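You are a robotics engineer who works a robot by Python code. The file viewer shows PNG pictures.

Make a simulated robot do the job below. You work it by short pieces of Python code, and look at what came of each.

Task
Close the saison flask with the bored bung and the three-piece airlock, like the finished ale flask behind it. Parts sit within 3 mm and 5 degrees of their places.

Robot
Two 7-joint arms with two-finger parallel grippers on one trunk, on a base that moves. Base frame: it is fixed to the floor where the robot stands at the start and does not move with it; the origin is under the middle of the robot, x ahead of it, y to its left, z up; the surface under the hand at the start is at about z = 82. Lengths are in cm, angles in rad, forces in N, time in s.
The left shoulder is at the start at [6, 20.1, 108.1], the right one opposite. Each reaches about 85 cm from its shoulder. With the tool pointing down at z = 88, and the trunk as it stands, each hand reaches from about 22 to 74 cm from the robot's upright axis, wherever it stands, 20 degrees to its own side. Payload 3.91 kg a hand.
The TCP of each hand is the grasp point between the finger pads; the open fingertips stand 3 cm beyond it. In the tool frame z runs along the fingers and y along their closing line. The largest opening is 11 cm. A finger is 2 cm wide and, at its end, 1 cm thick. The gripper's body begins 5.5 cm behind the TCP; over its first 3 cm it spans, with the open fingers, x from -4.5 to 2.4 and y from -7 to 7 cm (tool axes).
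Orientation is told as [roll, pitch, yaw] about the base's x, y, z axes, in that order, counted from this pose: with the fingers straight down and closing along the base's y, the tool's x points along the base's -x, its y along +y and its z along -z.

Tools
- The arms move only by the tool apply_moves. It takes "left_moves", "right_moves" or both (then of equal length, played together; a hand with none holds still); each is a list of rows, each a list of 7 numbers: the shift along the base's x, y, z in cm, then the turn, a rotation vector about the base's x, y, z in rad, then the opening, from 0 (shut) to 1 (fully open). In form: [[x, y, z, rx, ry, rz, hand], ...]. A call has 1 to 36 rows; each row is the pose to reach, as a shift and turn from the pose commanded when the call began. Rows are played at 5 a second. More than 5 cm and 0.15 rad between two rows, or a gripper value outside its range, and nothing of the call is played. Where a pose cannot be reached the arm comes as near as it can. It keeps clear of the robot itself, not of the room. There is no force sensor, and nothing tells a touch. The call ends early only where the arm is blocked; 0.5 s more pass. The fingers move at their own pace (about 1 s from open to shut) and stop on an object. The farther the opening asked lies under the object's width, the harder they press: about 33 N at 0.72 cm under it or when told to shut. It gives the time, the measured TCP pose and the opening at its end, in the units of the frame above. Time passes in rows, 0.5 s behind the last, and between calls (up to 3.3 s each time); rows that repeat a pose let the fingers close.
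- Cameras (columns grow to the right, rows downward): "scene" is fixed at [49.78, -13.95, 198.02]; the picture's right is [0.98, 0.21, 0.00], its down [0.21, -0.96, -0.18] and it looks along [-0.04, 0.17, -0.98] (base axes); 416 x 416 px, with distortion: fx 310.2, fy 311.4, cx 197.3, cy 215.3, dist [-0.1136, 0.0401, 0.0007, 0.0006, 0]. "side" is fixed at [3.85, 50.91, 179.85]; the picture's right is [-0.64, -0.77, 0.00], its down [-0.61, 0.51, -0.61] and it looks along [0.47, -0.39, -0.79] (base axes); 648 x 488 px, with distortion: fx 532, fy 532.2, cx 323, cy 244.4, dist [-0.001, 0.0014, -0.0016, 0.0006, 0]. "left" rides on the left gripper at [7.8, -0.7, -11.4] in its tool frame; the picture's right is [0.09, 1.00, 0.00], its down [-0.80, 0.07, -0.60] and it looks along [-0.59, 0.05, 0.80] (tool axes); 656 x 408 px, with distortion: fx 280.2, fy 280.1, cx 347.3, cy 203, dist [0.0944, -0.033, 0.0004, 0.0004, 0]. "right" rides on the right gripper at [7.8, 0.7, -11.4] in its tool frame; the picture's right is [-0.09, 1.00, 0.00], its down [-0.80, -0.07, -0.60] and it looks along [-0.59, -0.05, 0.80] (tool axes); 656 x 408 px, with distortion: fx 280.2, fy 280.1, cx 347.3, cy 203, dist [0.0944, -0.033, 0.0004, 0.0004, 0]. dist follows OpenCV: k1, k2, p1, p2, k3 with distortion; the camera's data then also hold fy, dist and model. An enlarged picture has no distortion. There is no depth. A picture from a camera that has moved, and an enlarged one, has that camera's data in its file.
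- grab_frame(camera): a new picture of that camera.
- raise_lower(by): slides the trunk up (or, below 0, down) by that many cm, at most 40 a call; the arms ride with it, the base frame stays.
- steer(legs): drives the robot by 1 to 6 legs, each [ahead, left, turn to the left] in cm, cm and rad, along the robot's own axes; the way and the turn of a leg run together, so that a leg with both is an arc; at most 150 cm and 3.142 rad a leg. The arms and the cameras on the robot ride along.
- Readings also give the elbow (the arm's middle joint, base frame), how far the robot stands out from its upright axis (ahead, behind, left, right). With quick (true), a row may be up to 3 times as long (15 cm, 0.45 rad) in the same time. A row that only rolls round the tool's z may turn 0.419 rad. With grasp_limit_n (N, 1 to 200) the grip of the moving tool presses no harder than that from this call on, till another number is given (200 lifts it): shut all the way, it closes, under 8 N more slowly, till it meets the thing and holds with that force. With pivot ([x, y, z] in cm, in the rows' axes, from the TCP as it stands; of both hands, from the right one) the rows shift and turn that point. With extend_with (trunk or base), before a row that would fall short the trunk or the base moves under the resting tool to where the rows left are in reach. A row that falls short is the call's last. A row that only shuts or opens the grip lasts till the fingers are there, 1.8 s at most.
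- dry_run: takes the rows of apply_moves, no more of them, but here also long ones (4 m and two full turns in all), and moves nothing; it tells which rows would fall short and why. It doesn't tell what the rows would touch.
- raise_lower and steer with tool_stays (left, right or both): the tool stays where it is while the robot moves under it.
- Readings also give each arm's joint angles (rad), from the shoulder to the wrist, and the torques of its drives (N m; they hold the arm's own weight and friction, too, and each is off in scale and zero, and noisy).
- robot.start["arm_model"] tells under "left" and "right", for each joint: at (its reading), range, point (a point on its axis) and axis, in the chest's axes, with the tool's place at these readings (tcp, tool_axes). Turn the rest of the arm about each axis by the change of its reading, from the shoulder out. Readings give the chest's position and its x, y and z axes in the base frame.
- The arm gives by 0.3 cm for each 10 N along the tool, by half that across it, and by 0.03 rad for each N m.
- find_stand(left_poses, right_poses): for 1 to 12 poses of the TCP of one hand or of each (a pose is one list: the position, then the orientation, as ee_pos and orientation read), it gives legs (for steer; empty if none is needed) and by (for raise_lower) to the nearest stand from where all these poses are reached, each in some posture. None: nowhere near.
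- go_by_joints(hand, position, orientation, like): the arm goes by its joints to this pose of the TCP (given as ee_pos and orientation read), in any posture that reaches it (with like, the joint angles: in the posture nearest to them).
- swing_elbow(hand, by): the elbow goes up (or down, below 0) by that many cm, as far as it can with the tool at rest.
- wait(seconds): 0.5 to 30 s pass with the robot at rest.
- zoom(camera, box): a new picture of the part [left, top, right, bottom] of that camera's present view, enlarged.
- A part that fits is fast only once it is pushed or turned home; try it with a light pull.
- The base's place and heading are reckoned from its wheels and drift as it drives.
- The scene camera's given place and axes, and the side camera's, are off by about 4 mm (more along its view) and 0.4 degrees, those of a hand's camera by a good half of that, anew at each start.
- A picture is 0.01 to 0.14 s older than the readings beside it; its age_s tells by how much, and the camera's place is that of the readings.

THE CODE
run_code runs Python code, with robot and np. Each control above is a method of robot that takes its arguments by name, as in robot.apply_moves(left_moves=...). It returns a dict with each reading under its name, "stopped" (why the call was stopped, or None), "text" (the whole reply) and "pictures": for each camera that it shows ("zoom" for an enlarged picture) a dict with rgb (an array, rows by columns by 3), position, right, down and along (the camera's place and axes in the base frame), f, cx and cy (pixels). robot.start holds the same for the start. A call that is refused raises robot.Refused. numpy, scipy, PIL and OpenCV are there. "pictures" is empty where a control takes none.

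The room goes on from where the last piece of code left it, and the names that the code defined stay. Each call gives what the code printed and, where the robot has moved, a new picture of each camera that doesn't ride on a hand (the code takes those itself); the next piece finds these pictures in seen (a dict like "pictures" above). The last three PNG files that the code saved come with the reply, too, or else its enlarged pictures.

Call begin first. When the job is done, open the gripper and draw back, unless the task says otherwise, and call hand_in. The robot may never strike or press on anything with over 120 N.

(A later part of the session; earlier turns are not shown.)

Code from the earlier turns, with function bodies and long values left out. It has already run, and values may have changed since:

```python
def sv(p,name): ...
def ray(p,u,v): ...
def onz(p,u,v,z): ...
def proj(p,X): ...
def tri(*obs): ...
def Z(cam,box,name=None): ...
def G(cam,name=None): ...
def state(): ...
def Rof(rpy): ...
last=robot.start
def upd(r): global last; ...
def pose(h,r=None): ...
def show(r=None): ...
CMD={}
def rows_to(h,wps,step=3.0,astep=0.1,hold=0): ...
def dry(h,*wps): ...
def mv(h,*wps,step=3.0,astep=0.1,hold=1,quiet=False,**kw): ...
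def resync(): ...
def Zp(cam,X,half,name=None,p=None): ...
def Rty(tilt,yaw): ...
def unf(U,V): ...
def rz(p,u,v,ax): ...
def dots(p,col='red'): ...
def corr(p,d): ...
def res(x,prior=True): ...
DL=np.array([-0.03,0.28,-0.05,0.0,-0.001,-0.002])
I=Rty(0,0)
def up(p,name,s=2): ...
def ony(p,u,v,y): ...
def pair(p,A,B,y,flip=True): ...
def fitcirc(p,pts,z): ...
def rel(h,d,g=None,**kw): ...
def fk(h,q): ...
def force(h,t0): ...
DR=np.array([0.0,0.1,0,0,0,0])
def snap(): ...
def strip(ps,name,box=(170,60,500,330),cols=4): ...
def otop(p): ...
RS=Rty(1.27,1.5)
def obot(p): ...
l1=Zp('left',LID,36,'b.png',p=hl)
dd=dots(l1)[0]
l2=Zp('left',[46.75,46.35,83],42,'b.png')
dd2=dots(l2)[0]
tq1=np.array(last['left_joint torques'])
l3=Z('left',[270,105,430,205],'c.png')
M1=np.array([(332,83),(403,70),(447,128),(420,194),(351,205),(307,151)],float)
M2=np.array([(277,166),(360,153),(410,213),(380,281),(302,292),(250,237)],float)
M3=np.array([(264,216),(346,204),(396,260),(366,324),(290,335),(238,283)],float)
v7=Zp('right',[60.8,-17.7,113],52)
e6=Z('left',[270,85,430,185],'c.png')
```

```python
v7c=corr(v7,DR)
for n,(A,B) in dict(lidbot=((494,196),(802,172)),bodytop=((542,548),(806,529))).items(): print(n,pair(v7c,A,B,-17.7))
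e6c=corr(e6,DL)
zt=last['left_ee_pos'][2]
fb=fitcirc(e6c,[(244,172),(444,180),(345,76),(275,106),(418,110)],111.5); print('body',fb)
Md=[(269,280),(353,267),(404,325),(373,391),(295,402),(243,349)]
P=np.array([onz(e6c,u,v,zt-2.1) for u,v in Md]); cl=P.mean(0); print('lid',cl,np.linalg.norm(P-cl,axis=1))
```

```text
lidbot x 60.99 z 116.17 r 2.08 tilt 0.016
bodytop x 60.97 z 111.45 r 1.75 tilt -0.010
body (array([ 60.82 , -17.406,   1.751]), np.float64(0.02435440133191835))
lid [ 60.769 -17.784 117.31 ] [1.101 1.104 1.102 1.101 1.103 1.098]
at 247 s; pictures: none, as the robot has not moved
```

```python
rel('left',[0.02,0.36,-4.25])
tq2=np.array(last['left_joint torques'])
v7=Zp('right',[60.9,-17.4,111.5],34); up(v7,'b.png')
e6=Z('left',[290,100,410,175],'c.png')
```

```text
left at [ 60.79 -17.24 115.18] [0.0, 0.0, -0.001] w 3.93 err [ 0.07  0.1  -0.07] [ 0.     0.    -0.001] q [-0.525, 0.974, -0.389, 0.775, -0.016, 1.527, 0.279] trunk 0.1
at 248 s; pictures: scene, side, b.png, c.png
```

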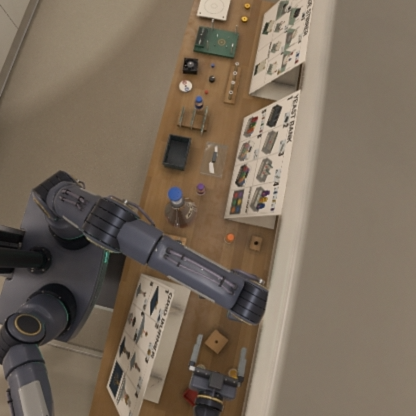

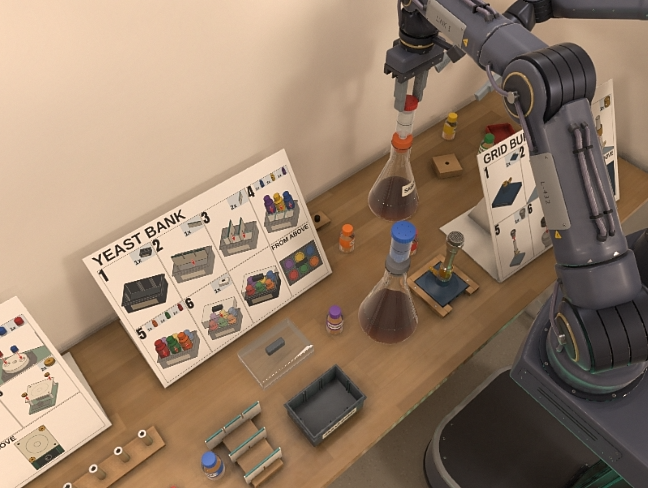

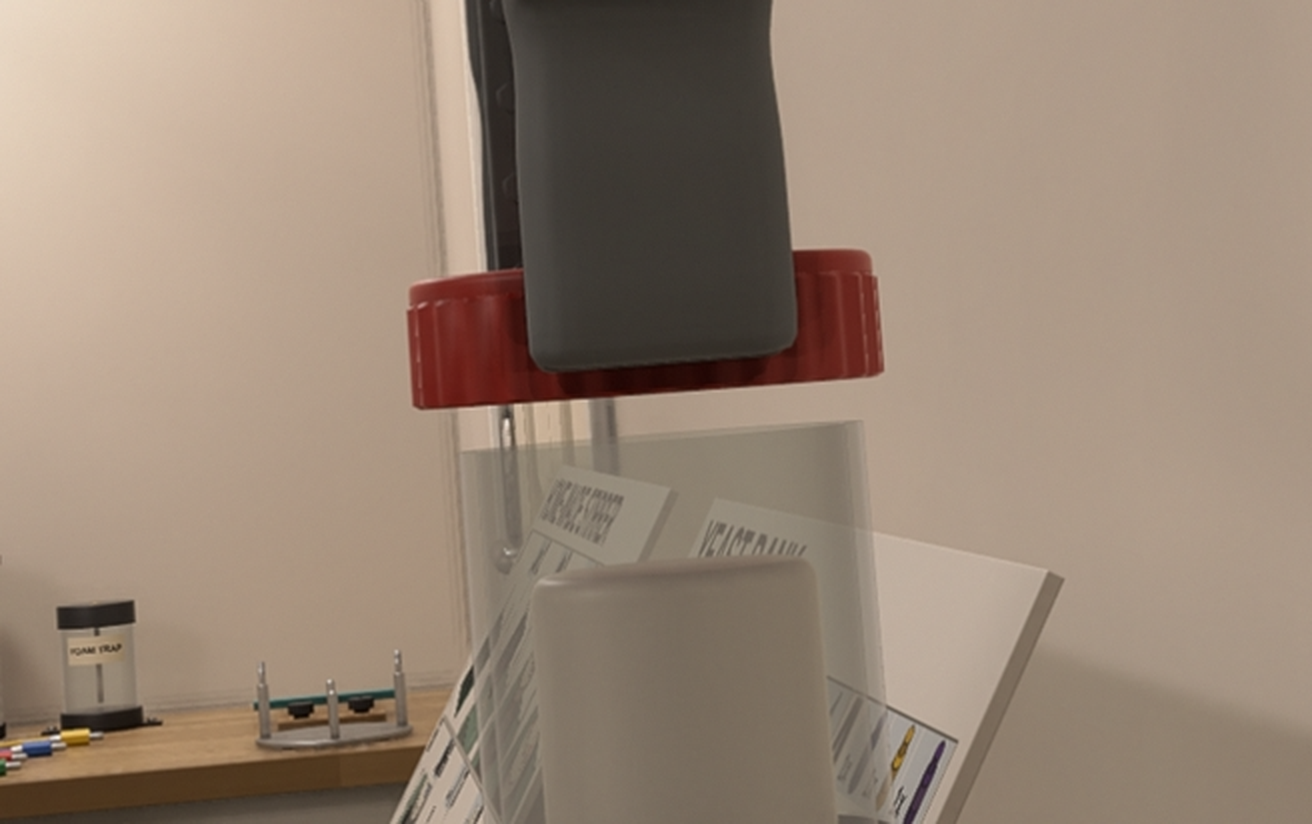

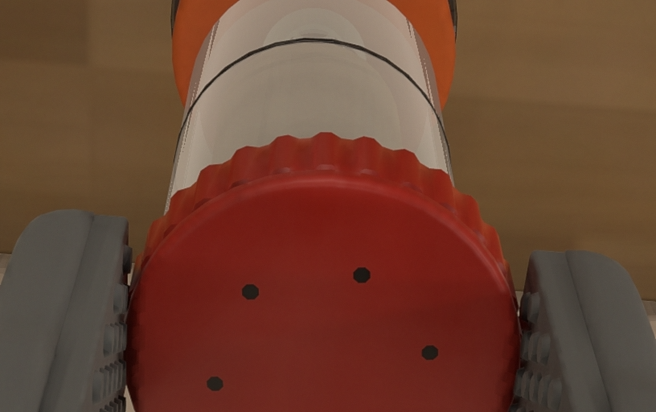

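```python
e6c=corr(e6,DL); zt=e6c['position'][2]-(11.4)
Md=[(250,291.5),(361.5,275),(429.5,353),(214.5,383.5)]
# lid centre from opposite dots (429.5,353)-(214.5,383.5)
cl=(onz(e6c,429.5,353,zt-2.1)+onz(e6c,214.5,383.5,zt-2.1))/2; print('lid',cl,np.linalg.norm(onz(e6c,429.5,353,zt-2.1)-cl))
print('line',fitcirc(e6c,[(180,135),(220,75),(313,39),(400,69),(443,130)],zt-3.15-0.4-3.5))
def edge_center(p,L,Rr,r=1.76):
    o=p['position']; N=[]
    for pts in (L,Rr):
        d=ray(p,*pts)[1][:2]; d/=np.linalg.norm(d); N.append(d)
    b=N[0]+N[1]; b/=np.linalg.norm(b); half=np.arccos(N[0]@N[1])/2
    return o[:2]+b*r/np.sin(half), b
print(edge_center(e6c,(166,200),(453,182)))
```

```text
lid [ 60.726 -17.387 113.307] 1.0864117063116847
line (array([ 60.78 , -17.479,   1.725]), np.float64(0.01117469935131421))
(array([ 60.928, -17.482]), array([0.997, 0.082]))
at 248 s; pictures: none, as the robot has not moved
```

```python
rel('left',[0.085,-0.09,-0.2])
v7=Zp('right',[60.9,-17.4,111.5],34); up(v7,'b.png')
e6=Z('left',[290,100,410,175],'c.png')
```

```text
left at [ 60.82 -17.43 115.05] [0.0, 0.0, -0.001] w 3.93 err [0.015 0.    0.   ] [ 0.     0.    -0.001] q [-0.522, 0.981, -0.389, 0.768, -0.014, 1.529, 0.279] trunk 0.1
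at 249 s; pictures: scene, side, b.png, c.png
```

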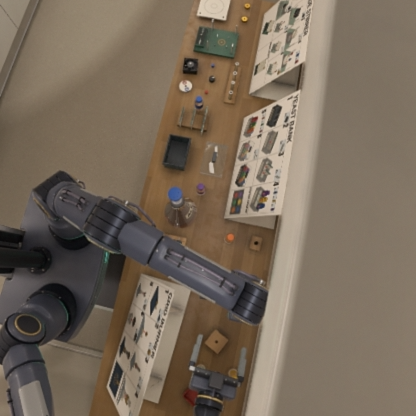

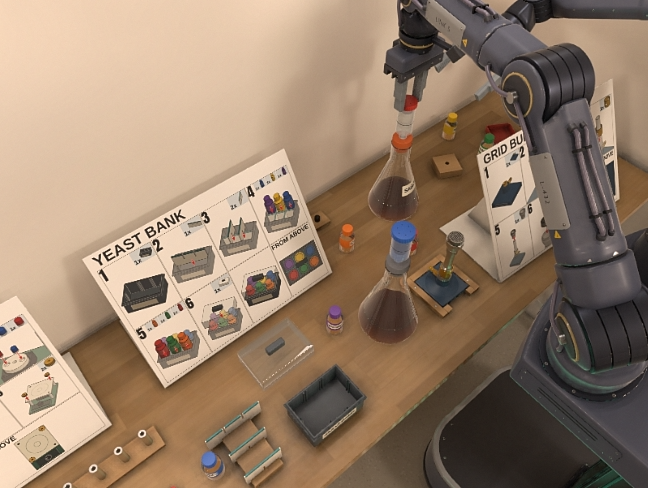

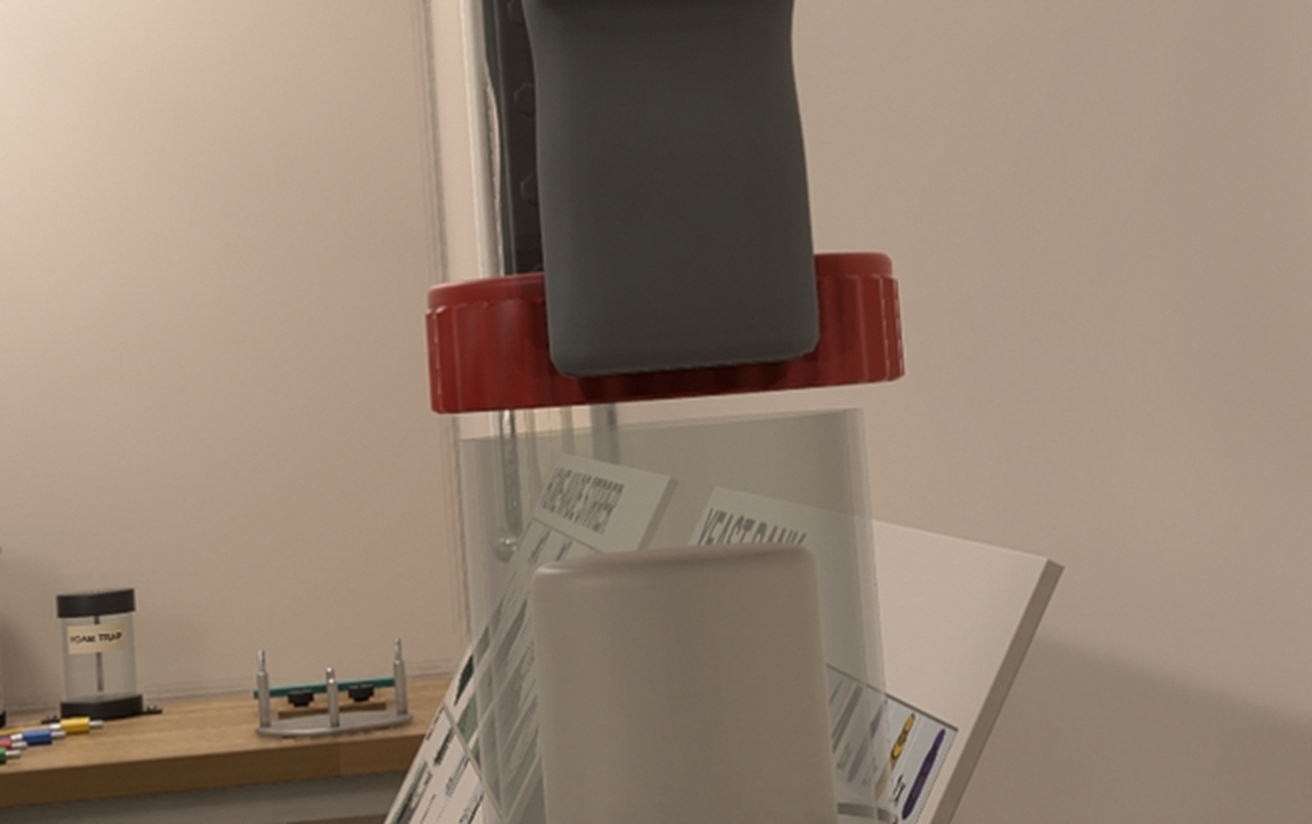

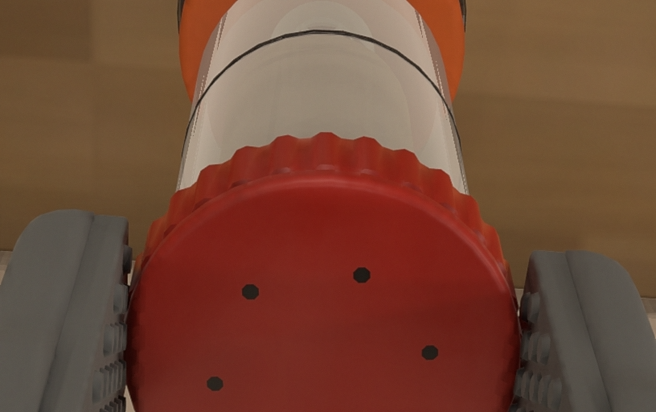

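```python
rel('left',[-0.03,0,-0.17]); print(force('left',tq2))
v7=Zp('right',[60.9,-17.4,111.5],34); up(v7,'b.png')
e6=Z('left',[290,100,410,175],'c.png')
```

```text
left at [ 60.69 -17.38 114.85] [0.0, 0.0, -0.001] w 3.93 err [-0.085  0.05  -0.03 ] [ 0.     0.    -0.001] q [-0.524, 0.979, -0.389, 0.78, -0.016, 1.518, 0.279] trunk 0.1
[ 0.708 -0.037  0.011]
at 250 s; pictures: scene, side, b.png, c.png
```

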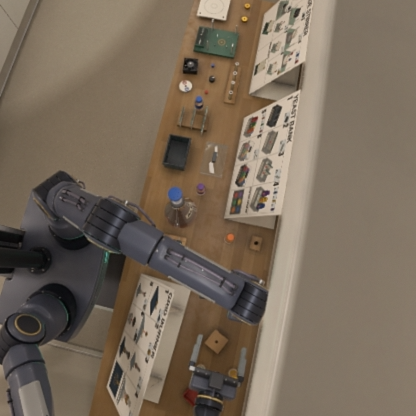

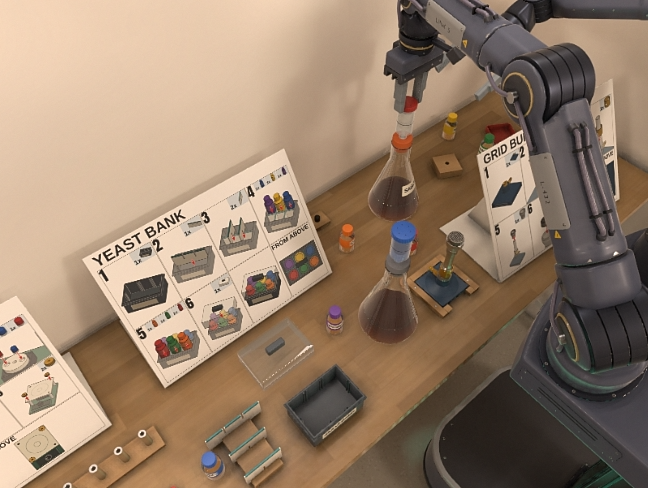

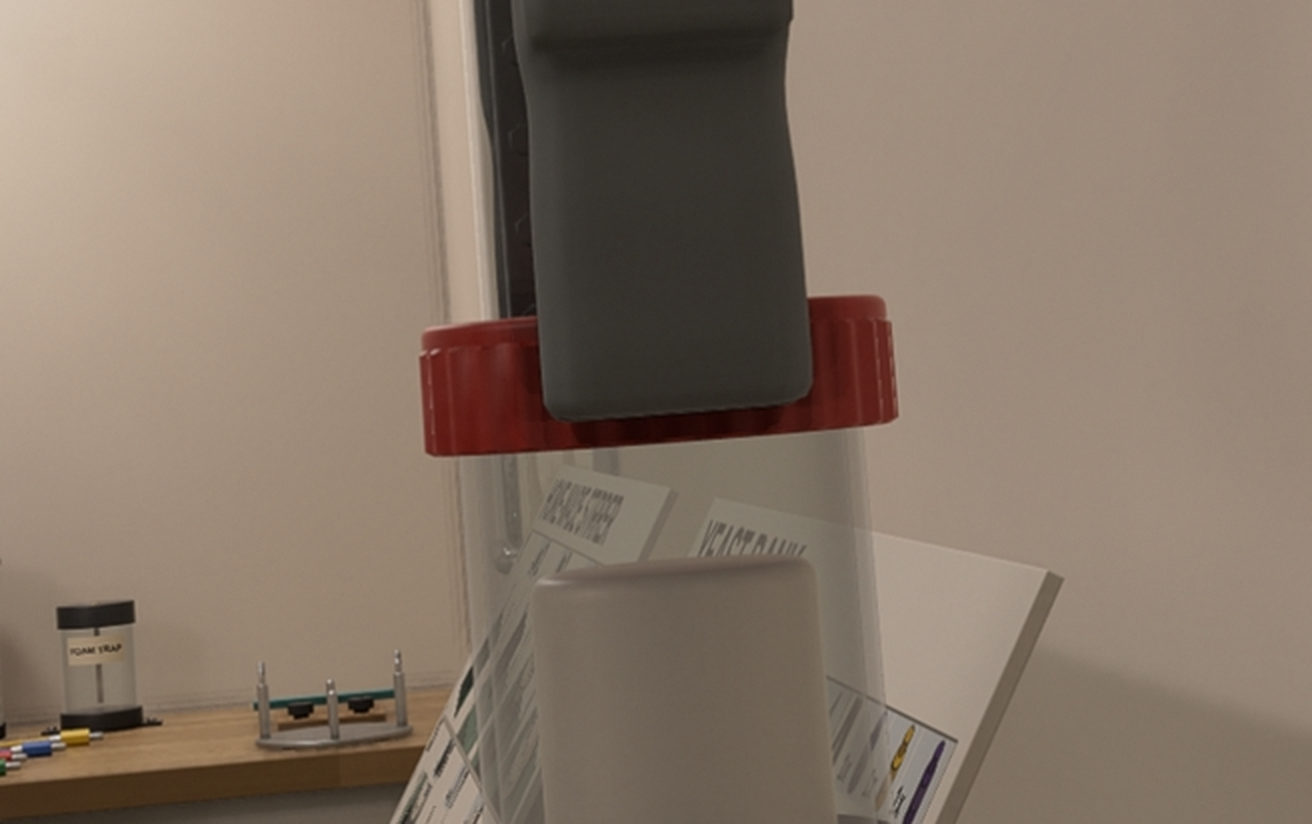

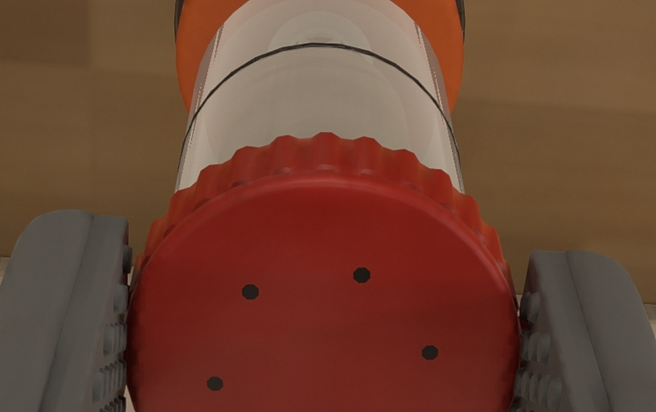

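```python
RB=[300,125,400,187]
pics=[]
def snapR(box=None):
    p=Z('right',box or RB); pics.append(p); return p
print(proj(G('right'),[60.9,-17.4,111]))
for i in range(6):
    rel('left',[0.005,0,-0.2],quiet=True); F=force('left',tq2); print(last['left_ee_pos'],'F',F)
    if F[2]>5: break
v7=Zp('right',[60.9,-17.4,110.5],34); up(v7,'b.png')
e6=Z('left',[290,100,410,175],'c.png')
```

```text
[[350.389 161.7  ]]
[60.86, -17.43, 114.62] F [0.342 0.238 0.442]
[60.86, -17.39, 114.33] F [0.106 0.115 1.066]
[60.74, -17.42, 114.17] F [0.004 0.535 0.549]
[60.74, -17.42, 113.93] F [ 0.085 -0.005  0.506]
[60.75, -17.33, 113.98] F [-2.691  0.563  2.495]
[60.72, -17.33, 113.97] F [-1.657  0.452  4.883]
at 254 s; pictures: scene, side, b.png, c.png
```

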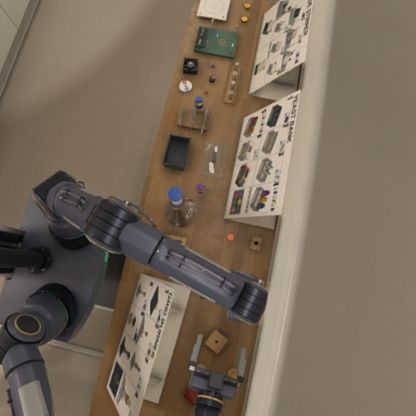

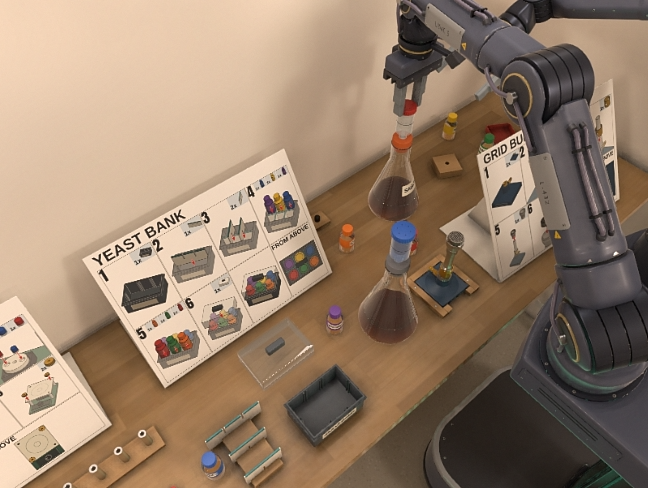

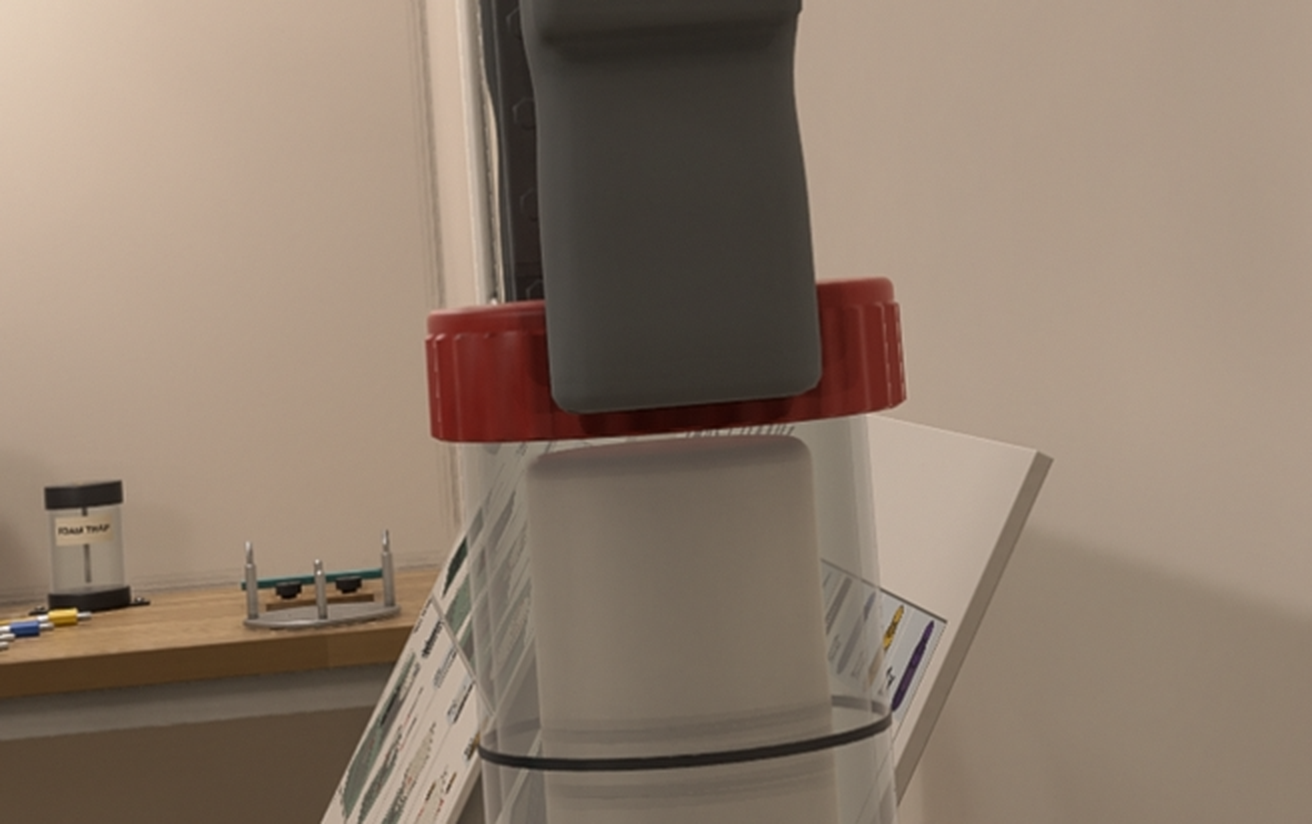

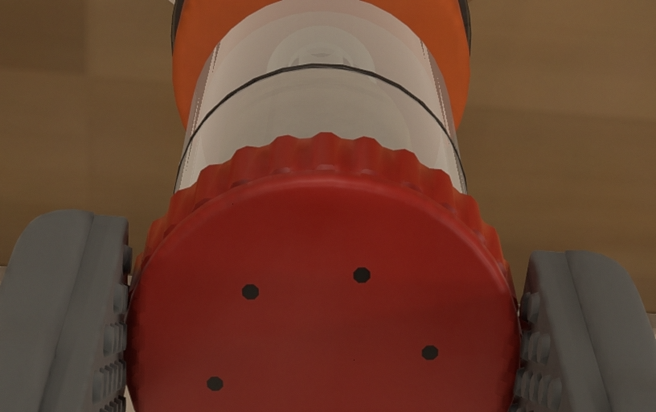

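```python
RB=[262,70,442,182]
pics=[]
for i in range(4):
    rel('left',[0.0,0,-0.25],quiet=True); F=force('left',tq2); print(last['left_ee_pos'],'F',F)
    if F[2]>14: break
snapR()
over=last['left_ee_pos'][2]-CMD['left'][0][2]; print(over)
rel('left',[0,0,over-0.2],step=0.25); print('F',force('left',tq2)); snapR()
zs=last['left_ee_pos'][2]
for i in range(6):
    rel('left',[0,0,0.09],quiet=True); F=force('left',tq2); snapR(); print(i,last['left_ee_pos'],'F',F)
    if F[2]<-2.5 or last['left_ee_pos'][2]>zs+0.22: break
strip(pics,'a.png',box=(240,0,420,408),cols=8)
```

```text
[60.7, -17.3, 113.96] F [ 0.167 -0.788  8.141]
[60.7, -17.32, 113.96] F [-0.343 -0.519 10.859]
[60.82, -17.32, 113.84] F [ 0.634 -1.74  14.506]
0.910000000000025
left at [ 60.84 -17.32 113.82] [-0.004, -0.005, 0.0] w 3.92 err [0.035 0.11  0.18 ] [-0.004 -0.005 -0.   ] q [-0.52, 0.981, -0.386, 0.805, -0.016, 1.485, 0.279] trunk 0.1
F [ 0.881 -1.199  5.006]
0 [60.82, -17.31, 113.85] F [-0.026 -1.113  3.664]
1 [60.83, -17.35, 113.85] F [ 1.12  -0.727  1.646]
2 [60.92, -17.37, 113.96] F [ 0.377 -0.39  -0.08 ]
3 [60.85, -17.4, 113.99] F [0.353 0.158 0.303]
4 [60.81, -17.24, 113.97] F [-0.081 -0.116 -0.164]
5 [60.89, -17.38, 114.14] F [0.232 0.126 0.288]
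at 261 s; pictures: scene, side, a.png
```

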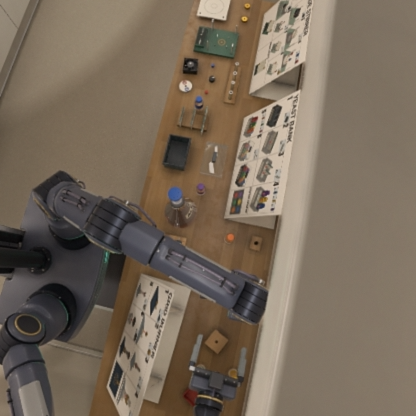

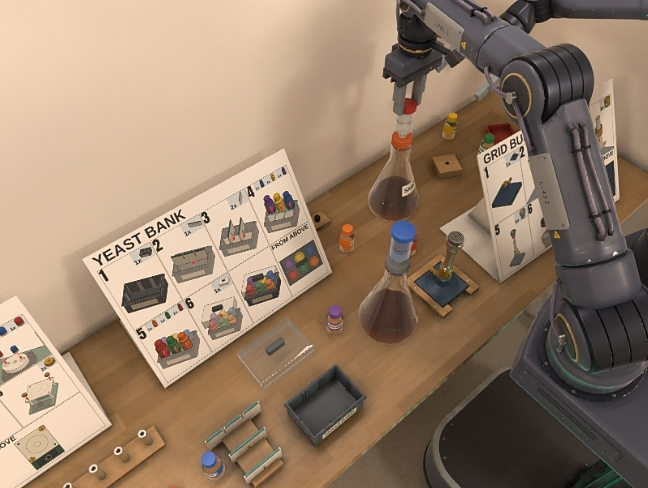

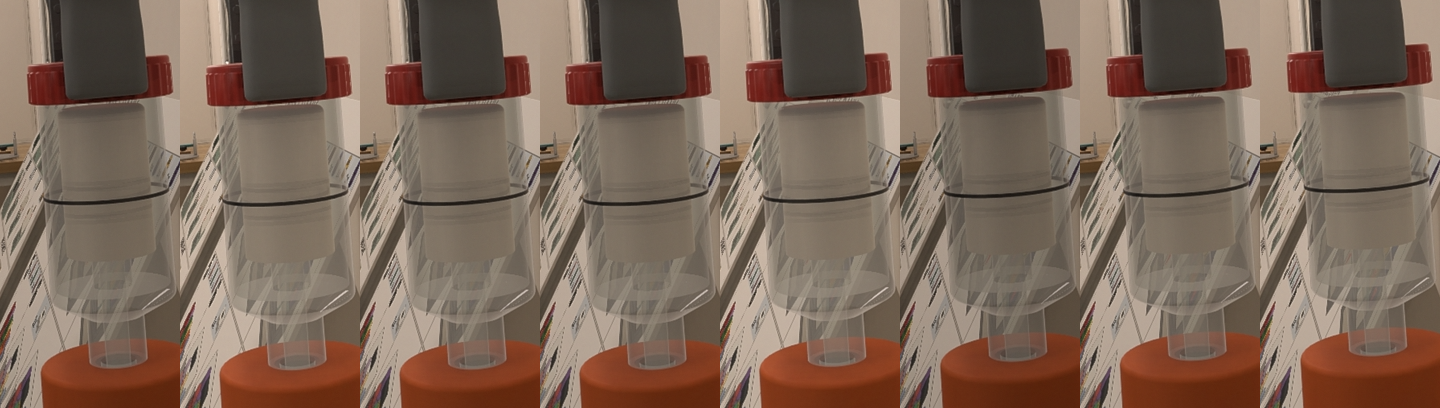

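```python
rel('left',[0,0,-0.45],step=0.15); print('F',force('left',tq2))
mv('left',(None,None,0.6),hold=3)
rel('left',[0,0,4.5],step=1.0)
mv('left',([58,-12,120],I,1),([55,0,118],Rty(0.4,-1.0),1)); print(last['left_elbow'])
mv('left',([56.5,-2,109],Rty(1.1,-1.38),1),step=2,hold=2); print(last['left_elbow'])
v3=Zp('left',[60.7,-17.5,106],66); up(v3,'b.png')
```

```text
left at [ 60.79 -17.41 113.87] [-0.001, 0.0, -0.001] w 3.92 err [-0.015  0.02   0.14 ] [-0.001  0.    -0.001] q [-0.52, 0.984, -0.386, 0.799, -0.017, 1.492, 0.281] trunk 0.1
F [-0.801  0.362  1.951]
left at [ 60.77 -17.35 113.84] [-0.001, 0.001, -0.001] w 6.64 err [-0.035  0.08   0.11 ] [-0.001  0.001 -0.001] q [-0.518, 0.986, -0.386, 0.798, -0.017, 1.492, 0.281] trunk 0.1
left at [ 60.82 -17.39 118.2 ] [-0.001, 0.001, -0.001] w 6.64 err [ 0.015  0.04  -0.03 ] [-0.001  0.001 -0.001] q [-0.52, 0.984, -0.382, 0.656, -0.019, 1.635, 0.281] trunk 0.1
left at [ 55.11   0.09 118.04] [-0.003, -0.402, -1.0] w 10.99 err [0.11 0.09 0.04] [-0.003  0.001 -0.001] q [-0.098, 0.426, -0.161, 1.363, 0.077, 1.147, -1.108] trunk 0.1
[20.01, 7.18, 143.86]
left at [ 56.53  -1.9  108.92] [0.0, -1.101, -1.378] w 10.99 err [ 0.03  0.1  -0.08] [-0.001 -0.     0.002] q [0.417, 0.726, 0.155, 1.379, 0.714, 1.199, -2.042] trunk 0.1
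[26.64, 15.31, 135.54]
at 272 s; pictures: scene, side, b.png
```

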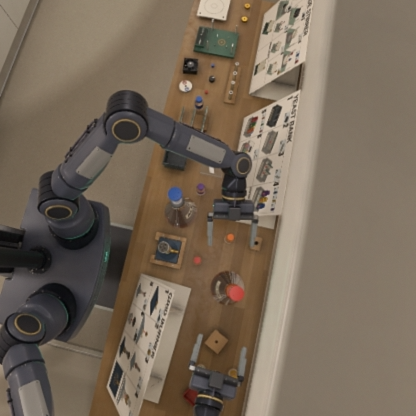

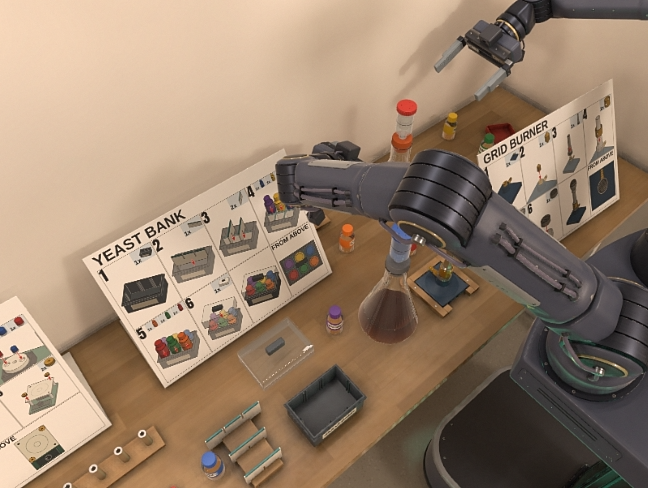

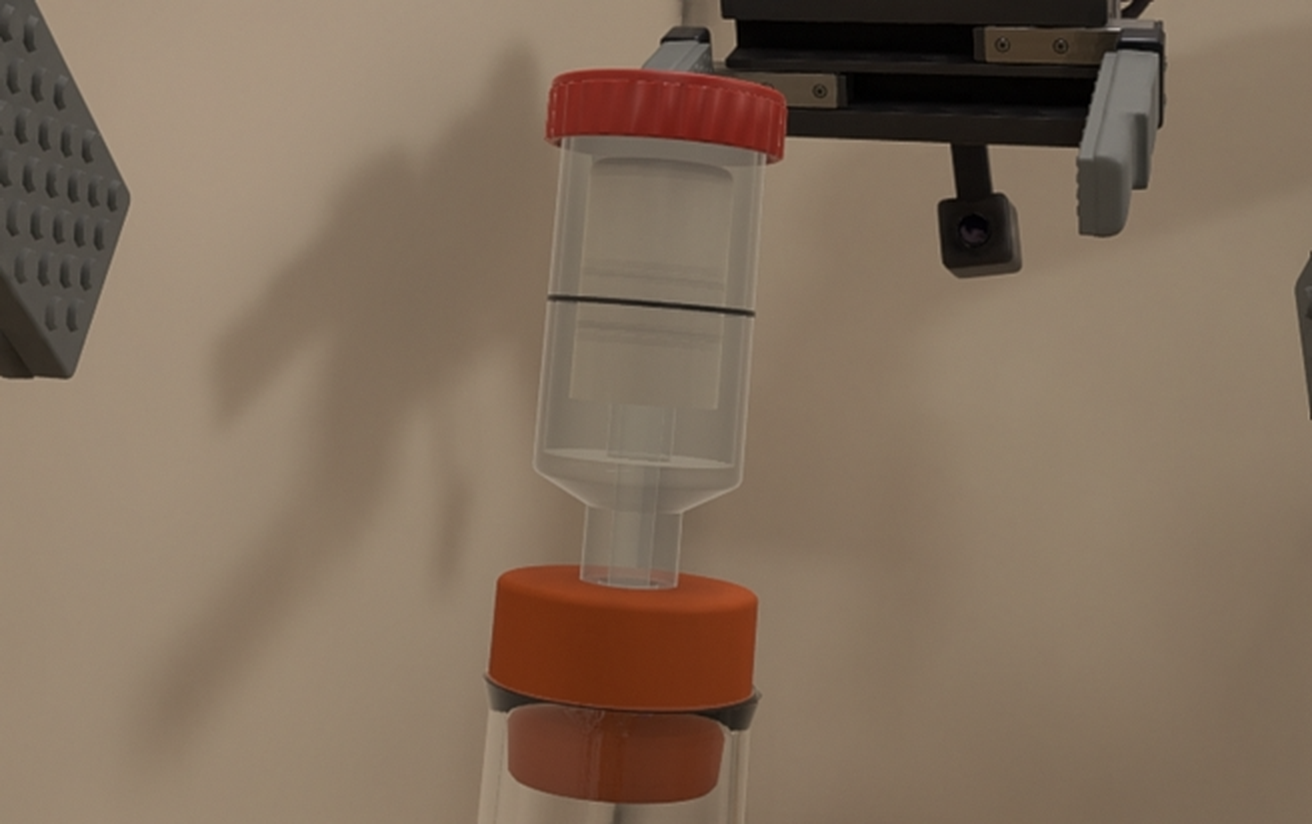

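```python
mv('right',([60,-29,107.5],RS,0.7),step=2)
mv('right',([60.3,-23.6,105],RS,0.7),step=1.5,hold=2); print(last['right_elbow'],last['stands out'])
mv('right',([60.85,-18.7,103.87],RS,0.6),step=1.0,hold=2)
v4=Z('right',[260,110,440,222]); up(v4,'b.png',1)
v5=Zp('left',[60.7,-17.5,103.5],45); up(v5,'c.png',2)
```

```text
right at [ 59.97 -28.83 107.42] [0.004, -1.27, 1.498] w 7.66 err [-0.03  0.17 -0.08] [0.    0.001 0.002] q [0.494, 1.058, 0.702, 1.265, 0.393, 0.988, -1.84] trunk 0.1
right at [ 60.35 -23.62 105.1 ] [0.004, -1.269, 1.498] w 7.66 err [ 0.05 -0.02  0.1 ] [-0.001  0.001  0.002] q [0.415, 1.141, 0.7, 1.262, 0.387, 0.876, -1.852] trunk 0.1
[34.22, -58.53, 123.6] [65.5, 28.7, 43.9, 44.7]
right at [ 61.02 -18.77 103.87] [0.005, -1.269, 1.494] w 6.57 err [ 0.17 -0.07  0.  ] [-0.001  0.002 -0.001] q [0.319, 1.215, 0.696, 1.215, 0.386, 0.803, -1.834] trunk 0.1
at 276 s; pictures: scene, side, b.png, c.png
```

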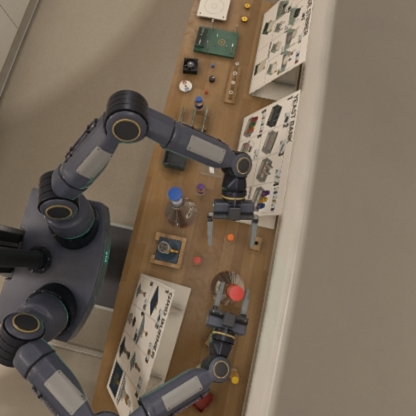

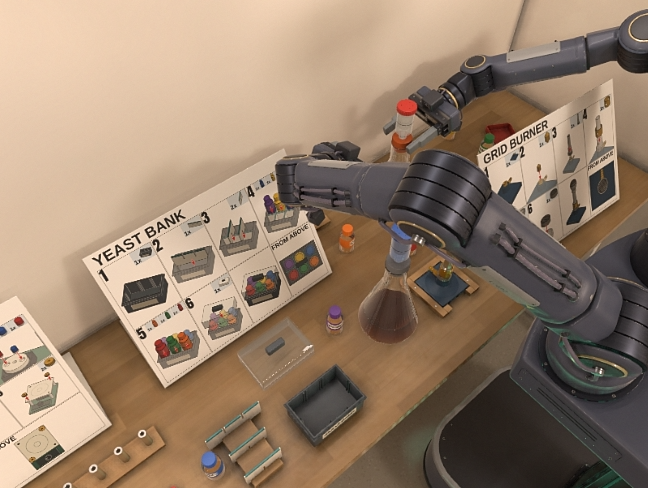

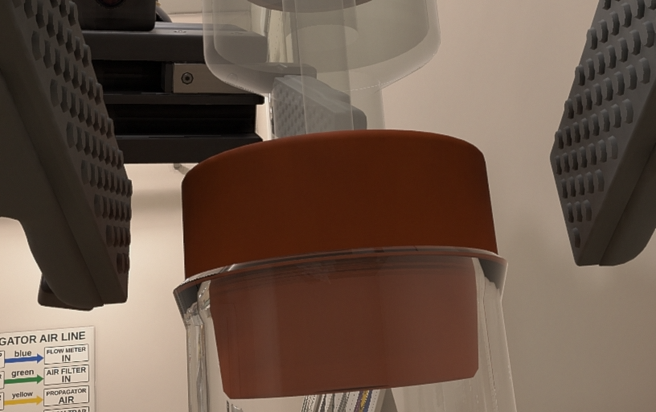

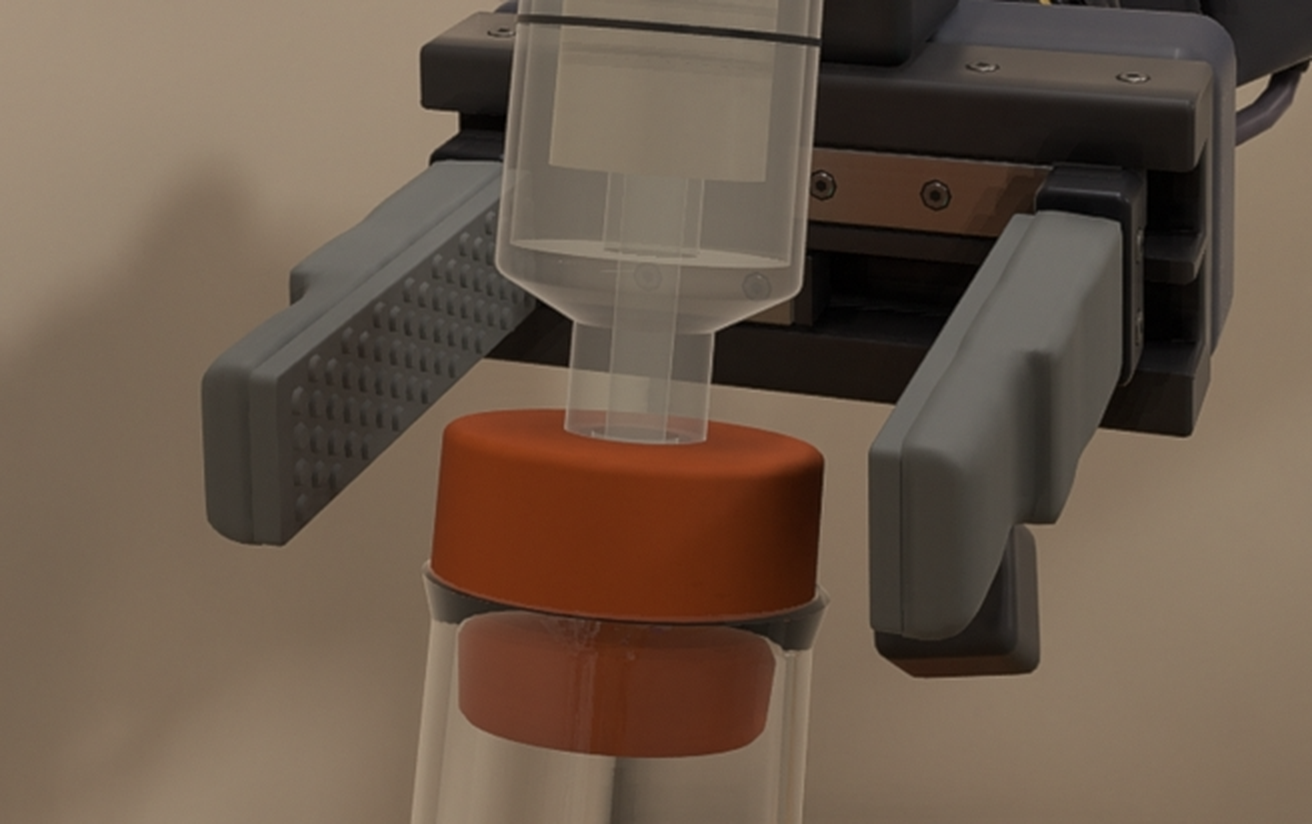

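```python
rel('right',[-0.18,0,0.0],g=0.45)
tr1=np.array(last['right_joint torques'])
mv('right',(None,None,0.0),hold=4); print('F',force('right',tr1))
u,v=proj(G('left'),[60.7,-17.5,102.5])[0]; BX=[int(u-60),int(v-37),int(u+60),int(v+38)]
pics=[]; snap()
def pull(h,t0,n=6,stepz=0.08,flim=-3.0):
    zs=last[h+'_ee_pos'][2]; tot=0
    for i in range(n):
        rel(h,[0,0,stepz],quiet=True); tot+=stepz; F=force(h,t0); p=snap(); print(i,last[h+'_ee_pos'],'F',F)
        if F[2]<flim or last[h+'_ee_pos'][2]>zs+0.3: break
    return tot
tot=pull('right',tr1,4)
strip(pics,'a.png',box=(150,60,510,400))
```

```text
right at [ 60.7  -18.87 104.  ] [0.01, -1.267, 1.491] w 4.98 err [ 0.03 -0.17  0.13] [-0.003  0.003  0.001] q [0.326, 1.208, 0.698, 1.229, 0.387, 0.798, -1.838] trunk 0.1
right at [ 60.73 -18.83 104.01] [0.001, -1.267, 1.499] w 4.17 err [ 0.06 -0.13  0.14] [-0.003  0.001 -0.   ] q [0.325, 1.21, 0.698, 1.227, 0.386, 0.798, -1.838] trunk 0.1
F [-0.146  0.569 -1.308]
0 [60.73, -18.83, 104.01] F [ 0.09   0.885 -1.463]
1 [60.74, -18.67, 104.07] F [ 1.497  1.232 -1.689]
2 [60.76, -18.66, 104.07] F [ 0.339 -0.088 -0.746]
3 [60.67, -18.69, 104.23] F [-0.204  0.136 -1.419]
at 281 s; pictures: scene, side, a.png
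```

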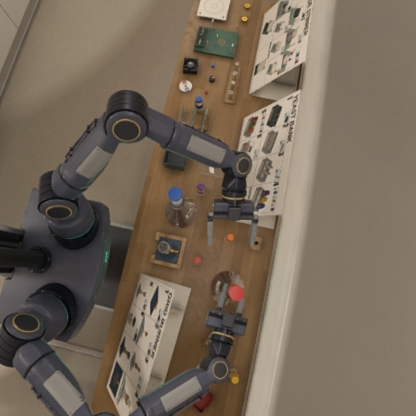

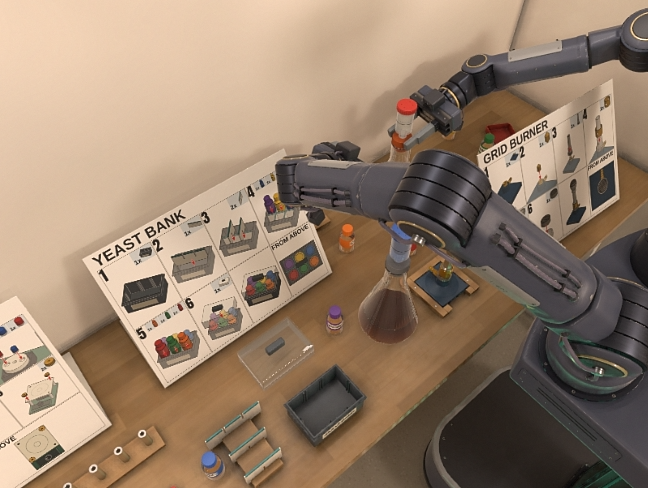

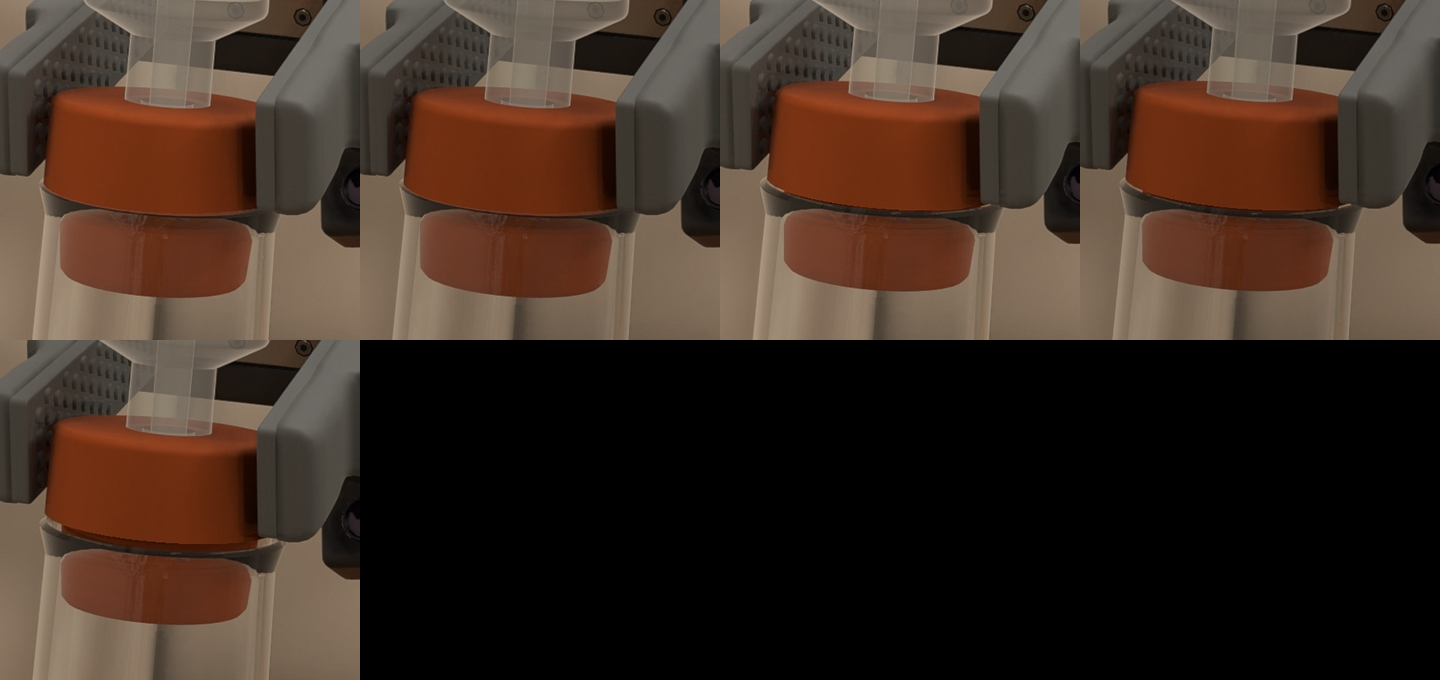

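```python
rel('right',[0,0,-tot],step=0.15); print('F',force('right',tr1))
def push(h,t0,flim,n=8,dz=0.25):
    tot=0; z0=last[h+'_ee_pos'][2]
    for i in range(n):
        rel(h,[0,0,-dz],quiet=True); tot+=dz; F=force(h,t0); print(last[h+'_ee_pos'],'F',F)
        if F[2]>flim or last[h+'_ee_pos'][2]<z0-0.35: break
    return tot
tp=push('right',tr1,19)
upd(robot.wait(seconds=1))
rel('right',[0,0,tp-0.1],step=0.2); print('F',force('right',tr1))
pics=[]; snap()
mv('right',(None,None,0.47),hold=4); snap()
rel('right',[0,0,0.1])
upd(robot.wait(seconds=3))
mv('right',(None,None,0.0),hold=4); print('F',force('right',tr1)); snap()
tot=pull('right',tr1,5,0.07,-3.2)
rel('right',[0,0,-tot],step=0.15); print('F',force('right',tr1))
strip(pics,'a.png',box=(150,60,510,400))
```

```text
right at [ 60.69 -18.78 103.9 ] [0.006, -1.265, 1.495] w 4.17 err [ 0.02 -0.08  0.03] [-0.005  0.002  0.001] q [0.328, 1.21, 0.7, 1.229, 0.386, 0.798, -1.838] trunk 0.1
F [-0.089 -0.795  2.435]
[60.69, -18.78, 103.9] F [0.709 0.481 5.14 ]
[60.71, -18.82, 103.9] F [ 1.126 -0.187 11.05 ]
[60.71, -18.82, 103.89] F [ 0.932  0.388 16.354]
[60.72, -18.82, 103.88] F [ 1.029  0.346 19.588]
right at [ 60.72 -18.81 103.89] [-0.003, -1.274, 1.507] w 4.17 err [ 0.05 -0.11  0.12] [ 0.004 -0.001  0.004] q [0.332, 1.215, 0.705, 1.225, 0.384, 0.801, -1.843] trunk 0.1
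F [1.158 0.432 1.999]
right at [ 60.69 -18.8  103.65] [0.001, -1.273, 1.502] w 5.16 err [ 0.02 -0.1  -0.12] [0.003 0.    0.003] q [0.332, 1.218, 0.705, 1.225, 0.384, 0.799, -1.845] trunk 0.1
right at [ 60.75 -18.79 103.86] [0.001, -1.273, 1.502] w 5.16 err [ 0.08 -0.09 -0.01] [0.003 0.    0.003] q [0.332, 1.213, 0.705, 1.23, 0.386, 0.798, -1.845] trunk 0.1
right at [ 60.8  -18.77 103.85] [0.009, -1.271, 1.494] w 4.2 err [ 0.13 -0.07 -0.02] [0.001 0.003 0.003] q [0.33, 1.215, 0.703, 1.227, 0.384, 0.799, -1.84] trunk 0.1
F [-0.408  0.064 -1.366]
0 [60.79, -18.79, 103.93] F [-0.319  0.183 -4.95 ]
right at [ 60.8  -18.78 103.94] [0.013, -1.271, 1.49] w 4.2 err [ 0.13 -0.08  0.07] [0.001 0.004 0.002] q [0.328, 1.213, 0.703, 1.227, 0.384, 0.799, -1.838] trunk 0.1
F [-0.56   0.088 -5.648]
at 296 s; pictures: scene, side, a.png
```

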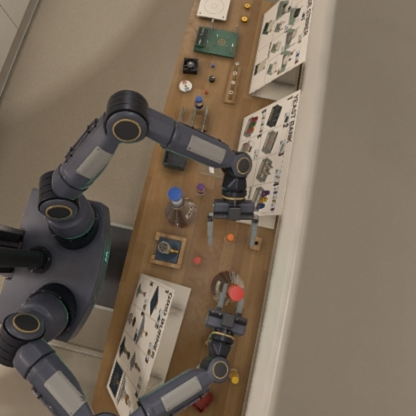

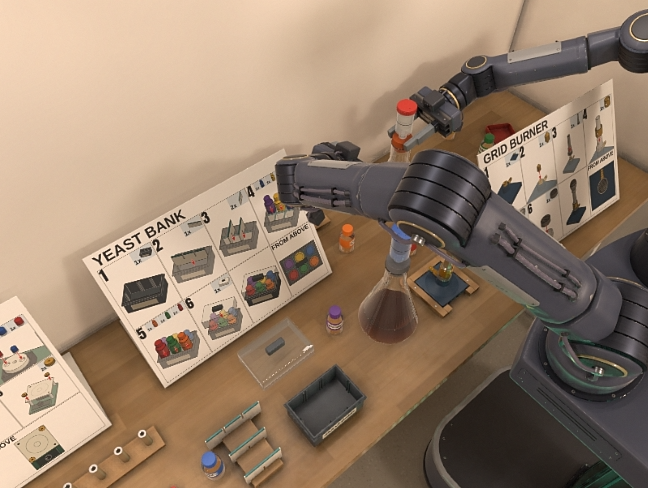

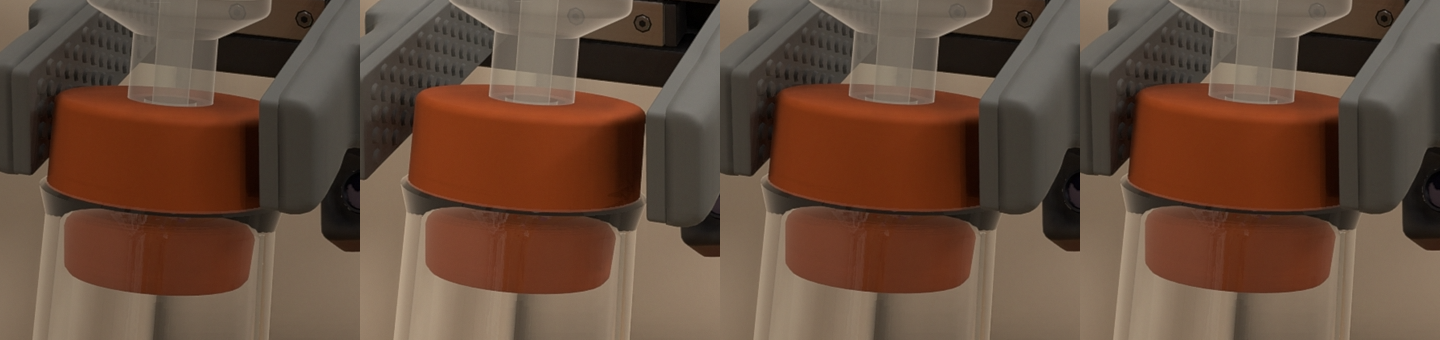

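```python
upd(robot.wait(seconds=1)); print('F now',force('right',tr1))
rel('right',[0,0,-0.2],step=0.1); print('F',force('right',tr1))
tp=push('right',tr1,18)
rel('right',[0,0,tp-0.05],step=0.2); print('F',force('right',tr1))
mv('right',(None,None,0.6),hold=4)
mv('right',([60.75,-18.7,111.7],RS,0.6),step=1.0,hold=2)
v4=Z('right',[260,110,440,222]); up(v4,'b.png',1)
v5=Zp('left',[60.7,-17.5,106.5],66); up(v5,'c.png',2)
```

```text
F now [ 0.218  0.333 -5.681]
right at [ 60.77 -18.81 103.92] [0.006, -1.273, 1.496] w 4.2 err [ 0.1  -0.11  0.25] [0.003 0.002 0.002] q [0.332, 1.213, 0.705, 1.229, 0.386, 0.796, -1.841] trunk 0.1
F [ 3.719  1.771 -0.025]
[60.77, -18.81, 103.92] F [3.84  1.741 4.637]
[60.76, -18.81, 103.91] F [ 3.85   1.428 10.22 ]
[60.76, -18.82, 103.9] F [ 3.474  1.005 15.411]
[60.76, -18.82, 103.89] F [ 3.93   1.281 18.369]
right at [ 60.76 -18.8  103.9 ] [-0.004, -1.276, 1.505] w 4.2 err [ 0.09 -0.1   0.28] [ 0.006 -0.002  0.001] q [0.335, 1.216, 0.71, 1.23, 0.384, 0.794, -1.847] trunk 0.1
F [4.009 1.206 1.777]
right at [ 60.78 -18.73 103.51] [-0.006, -1.269, 1.508] w 6.59 err [ 0.11 -0.03 -0.11] [-0.001 -0.002  0.002] q [0.333, 1.218, 0.705, 1.232, 0.38, 0.789, -1.847] trunk 0.1
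right at [ 60.68 -18.86 111.7 ] [-0.008, -1.269, 1.51] w 6.59 err [-0.07 -0.16  0.  ] [-0.001 -0.002  0.002] q [0.288, 1.066, 0.721, 1.237, 0.394, 0.838, -1.705] trunk 0.1
at 307 s; pictures: scene, side, b.png, c.png
```

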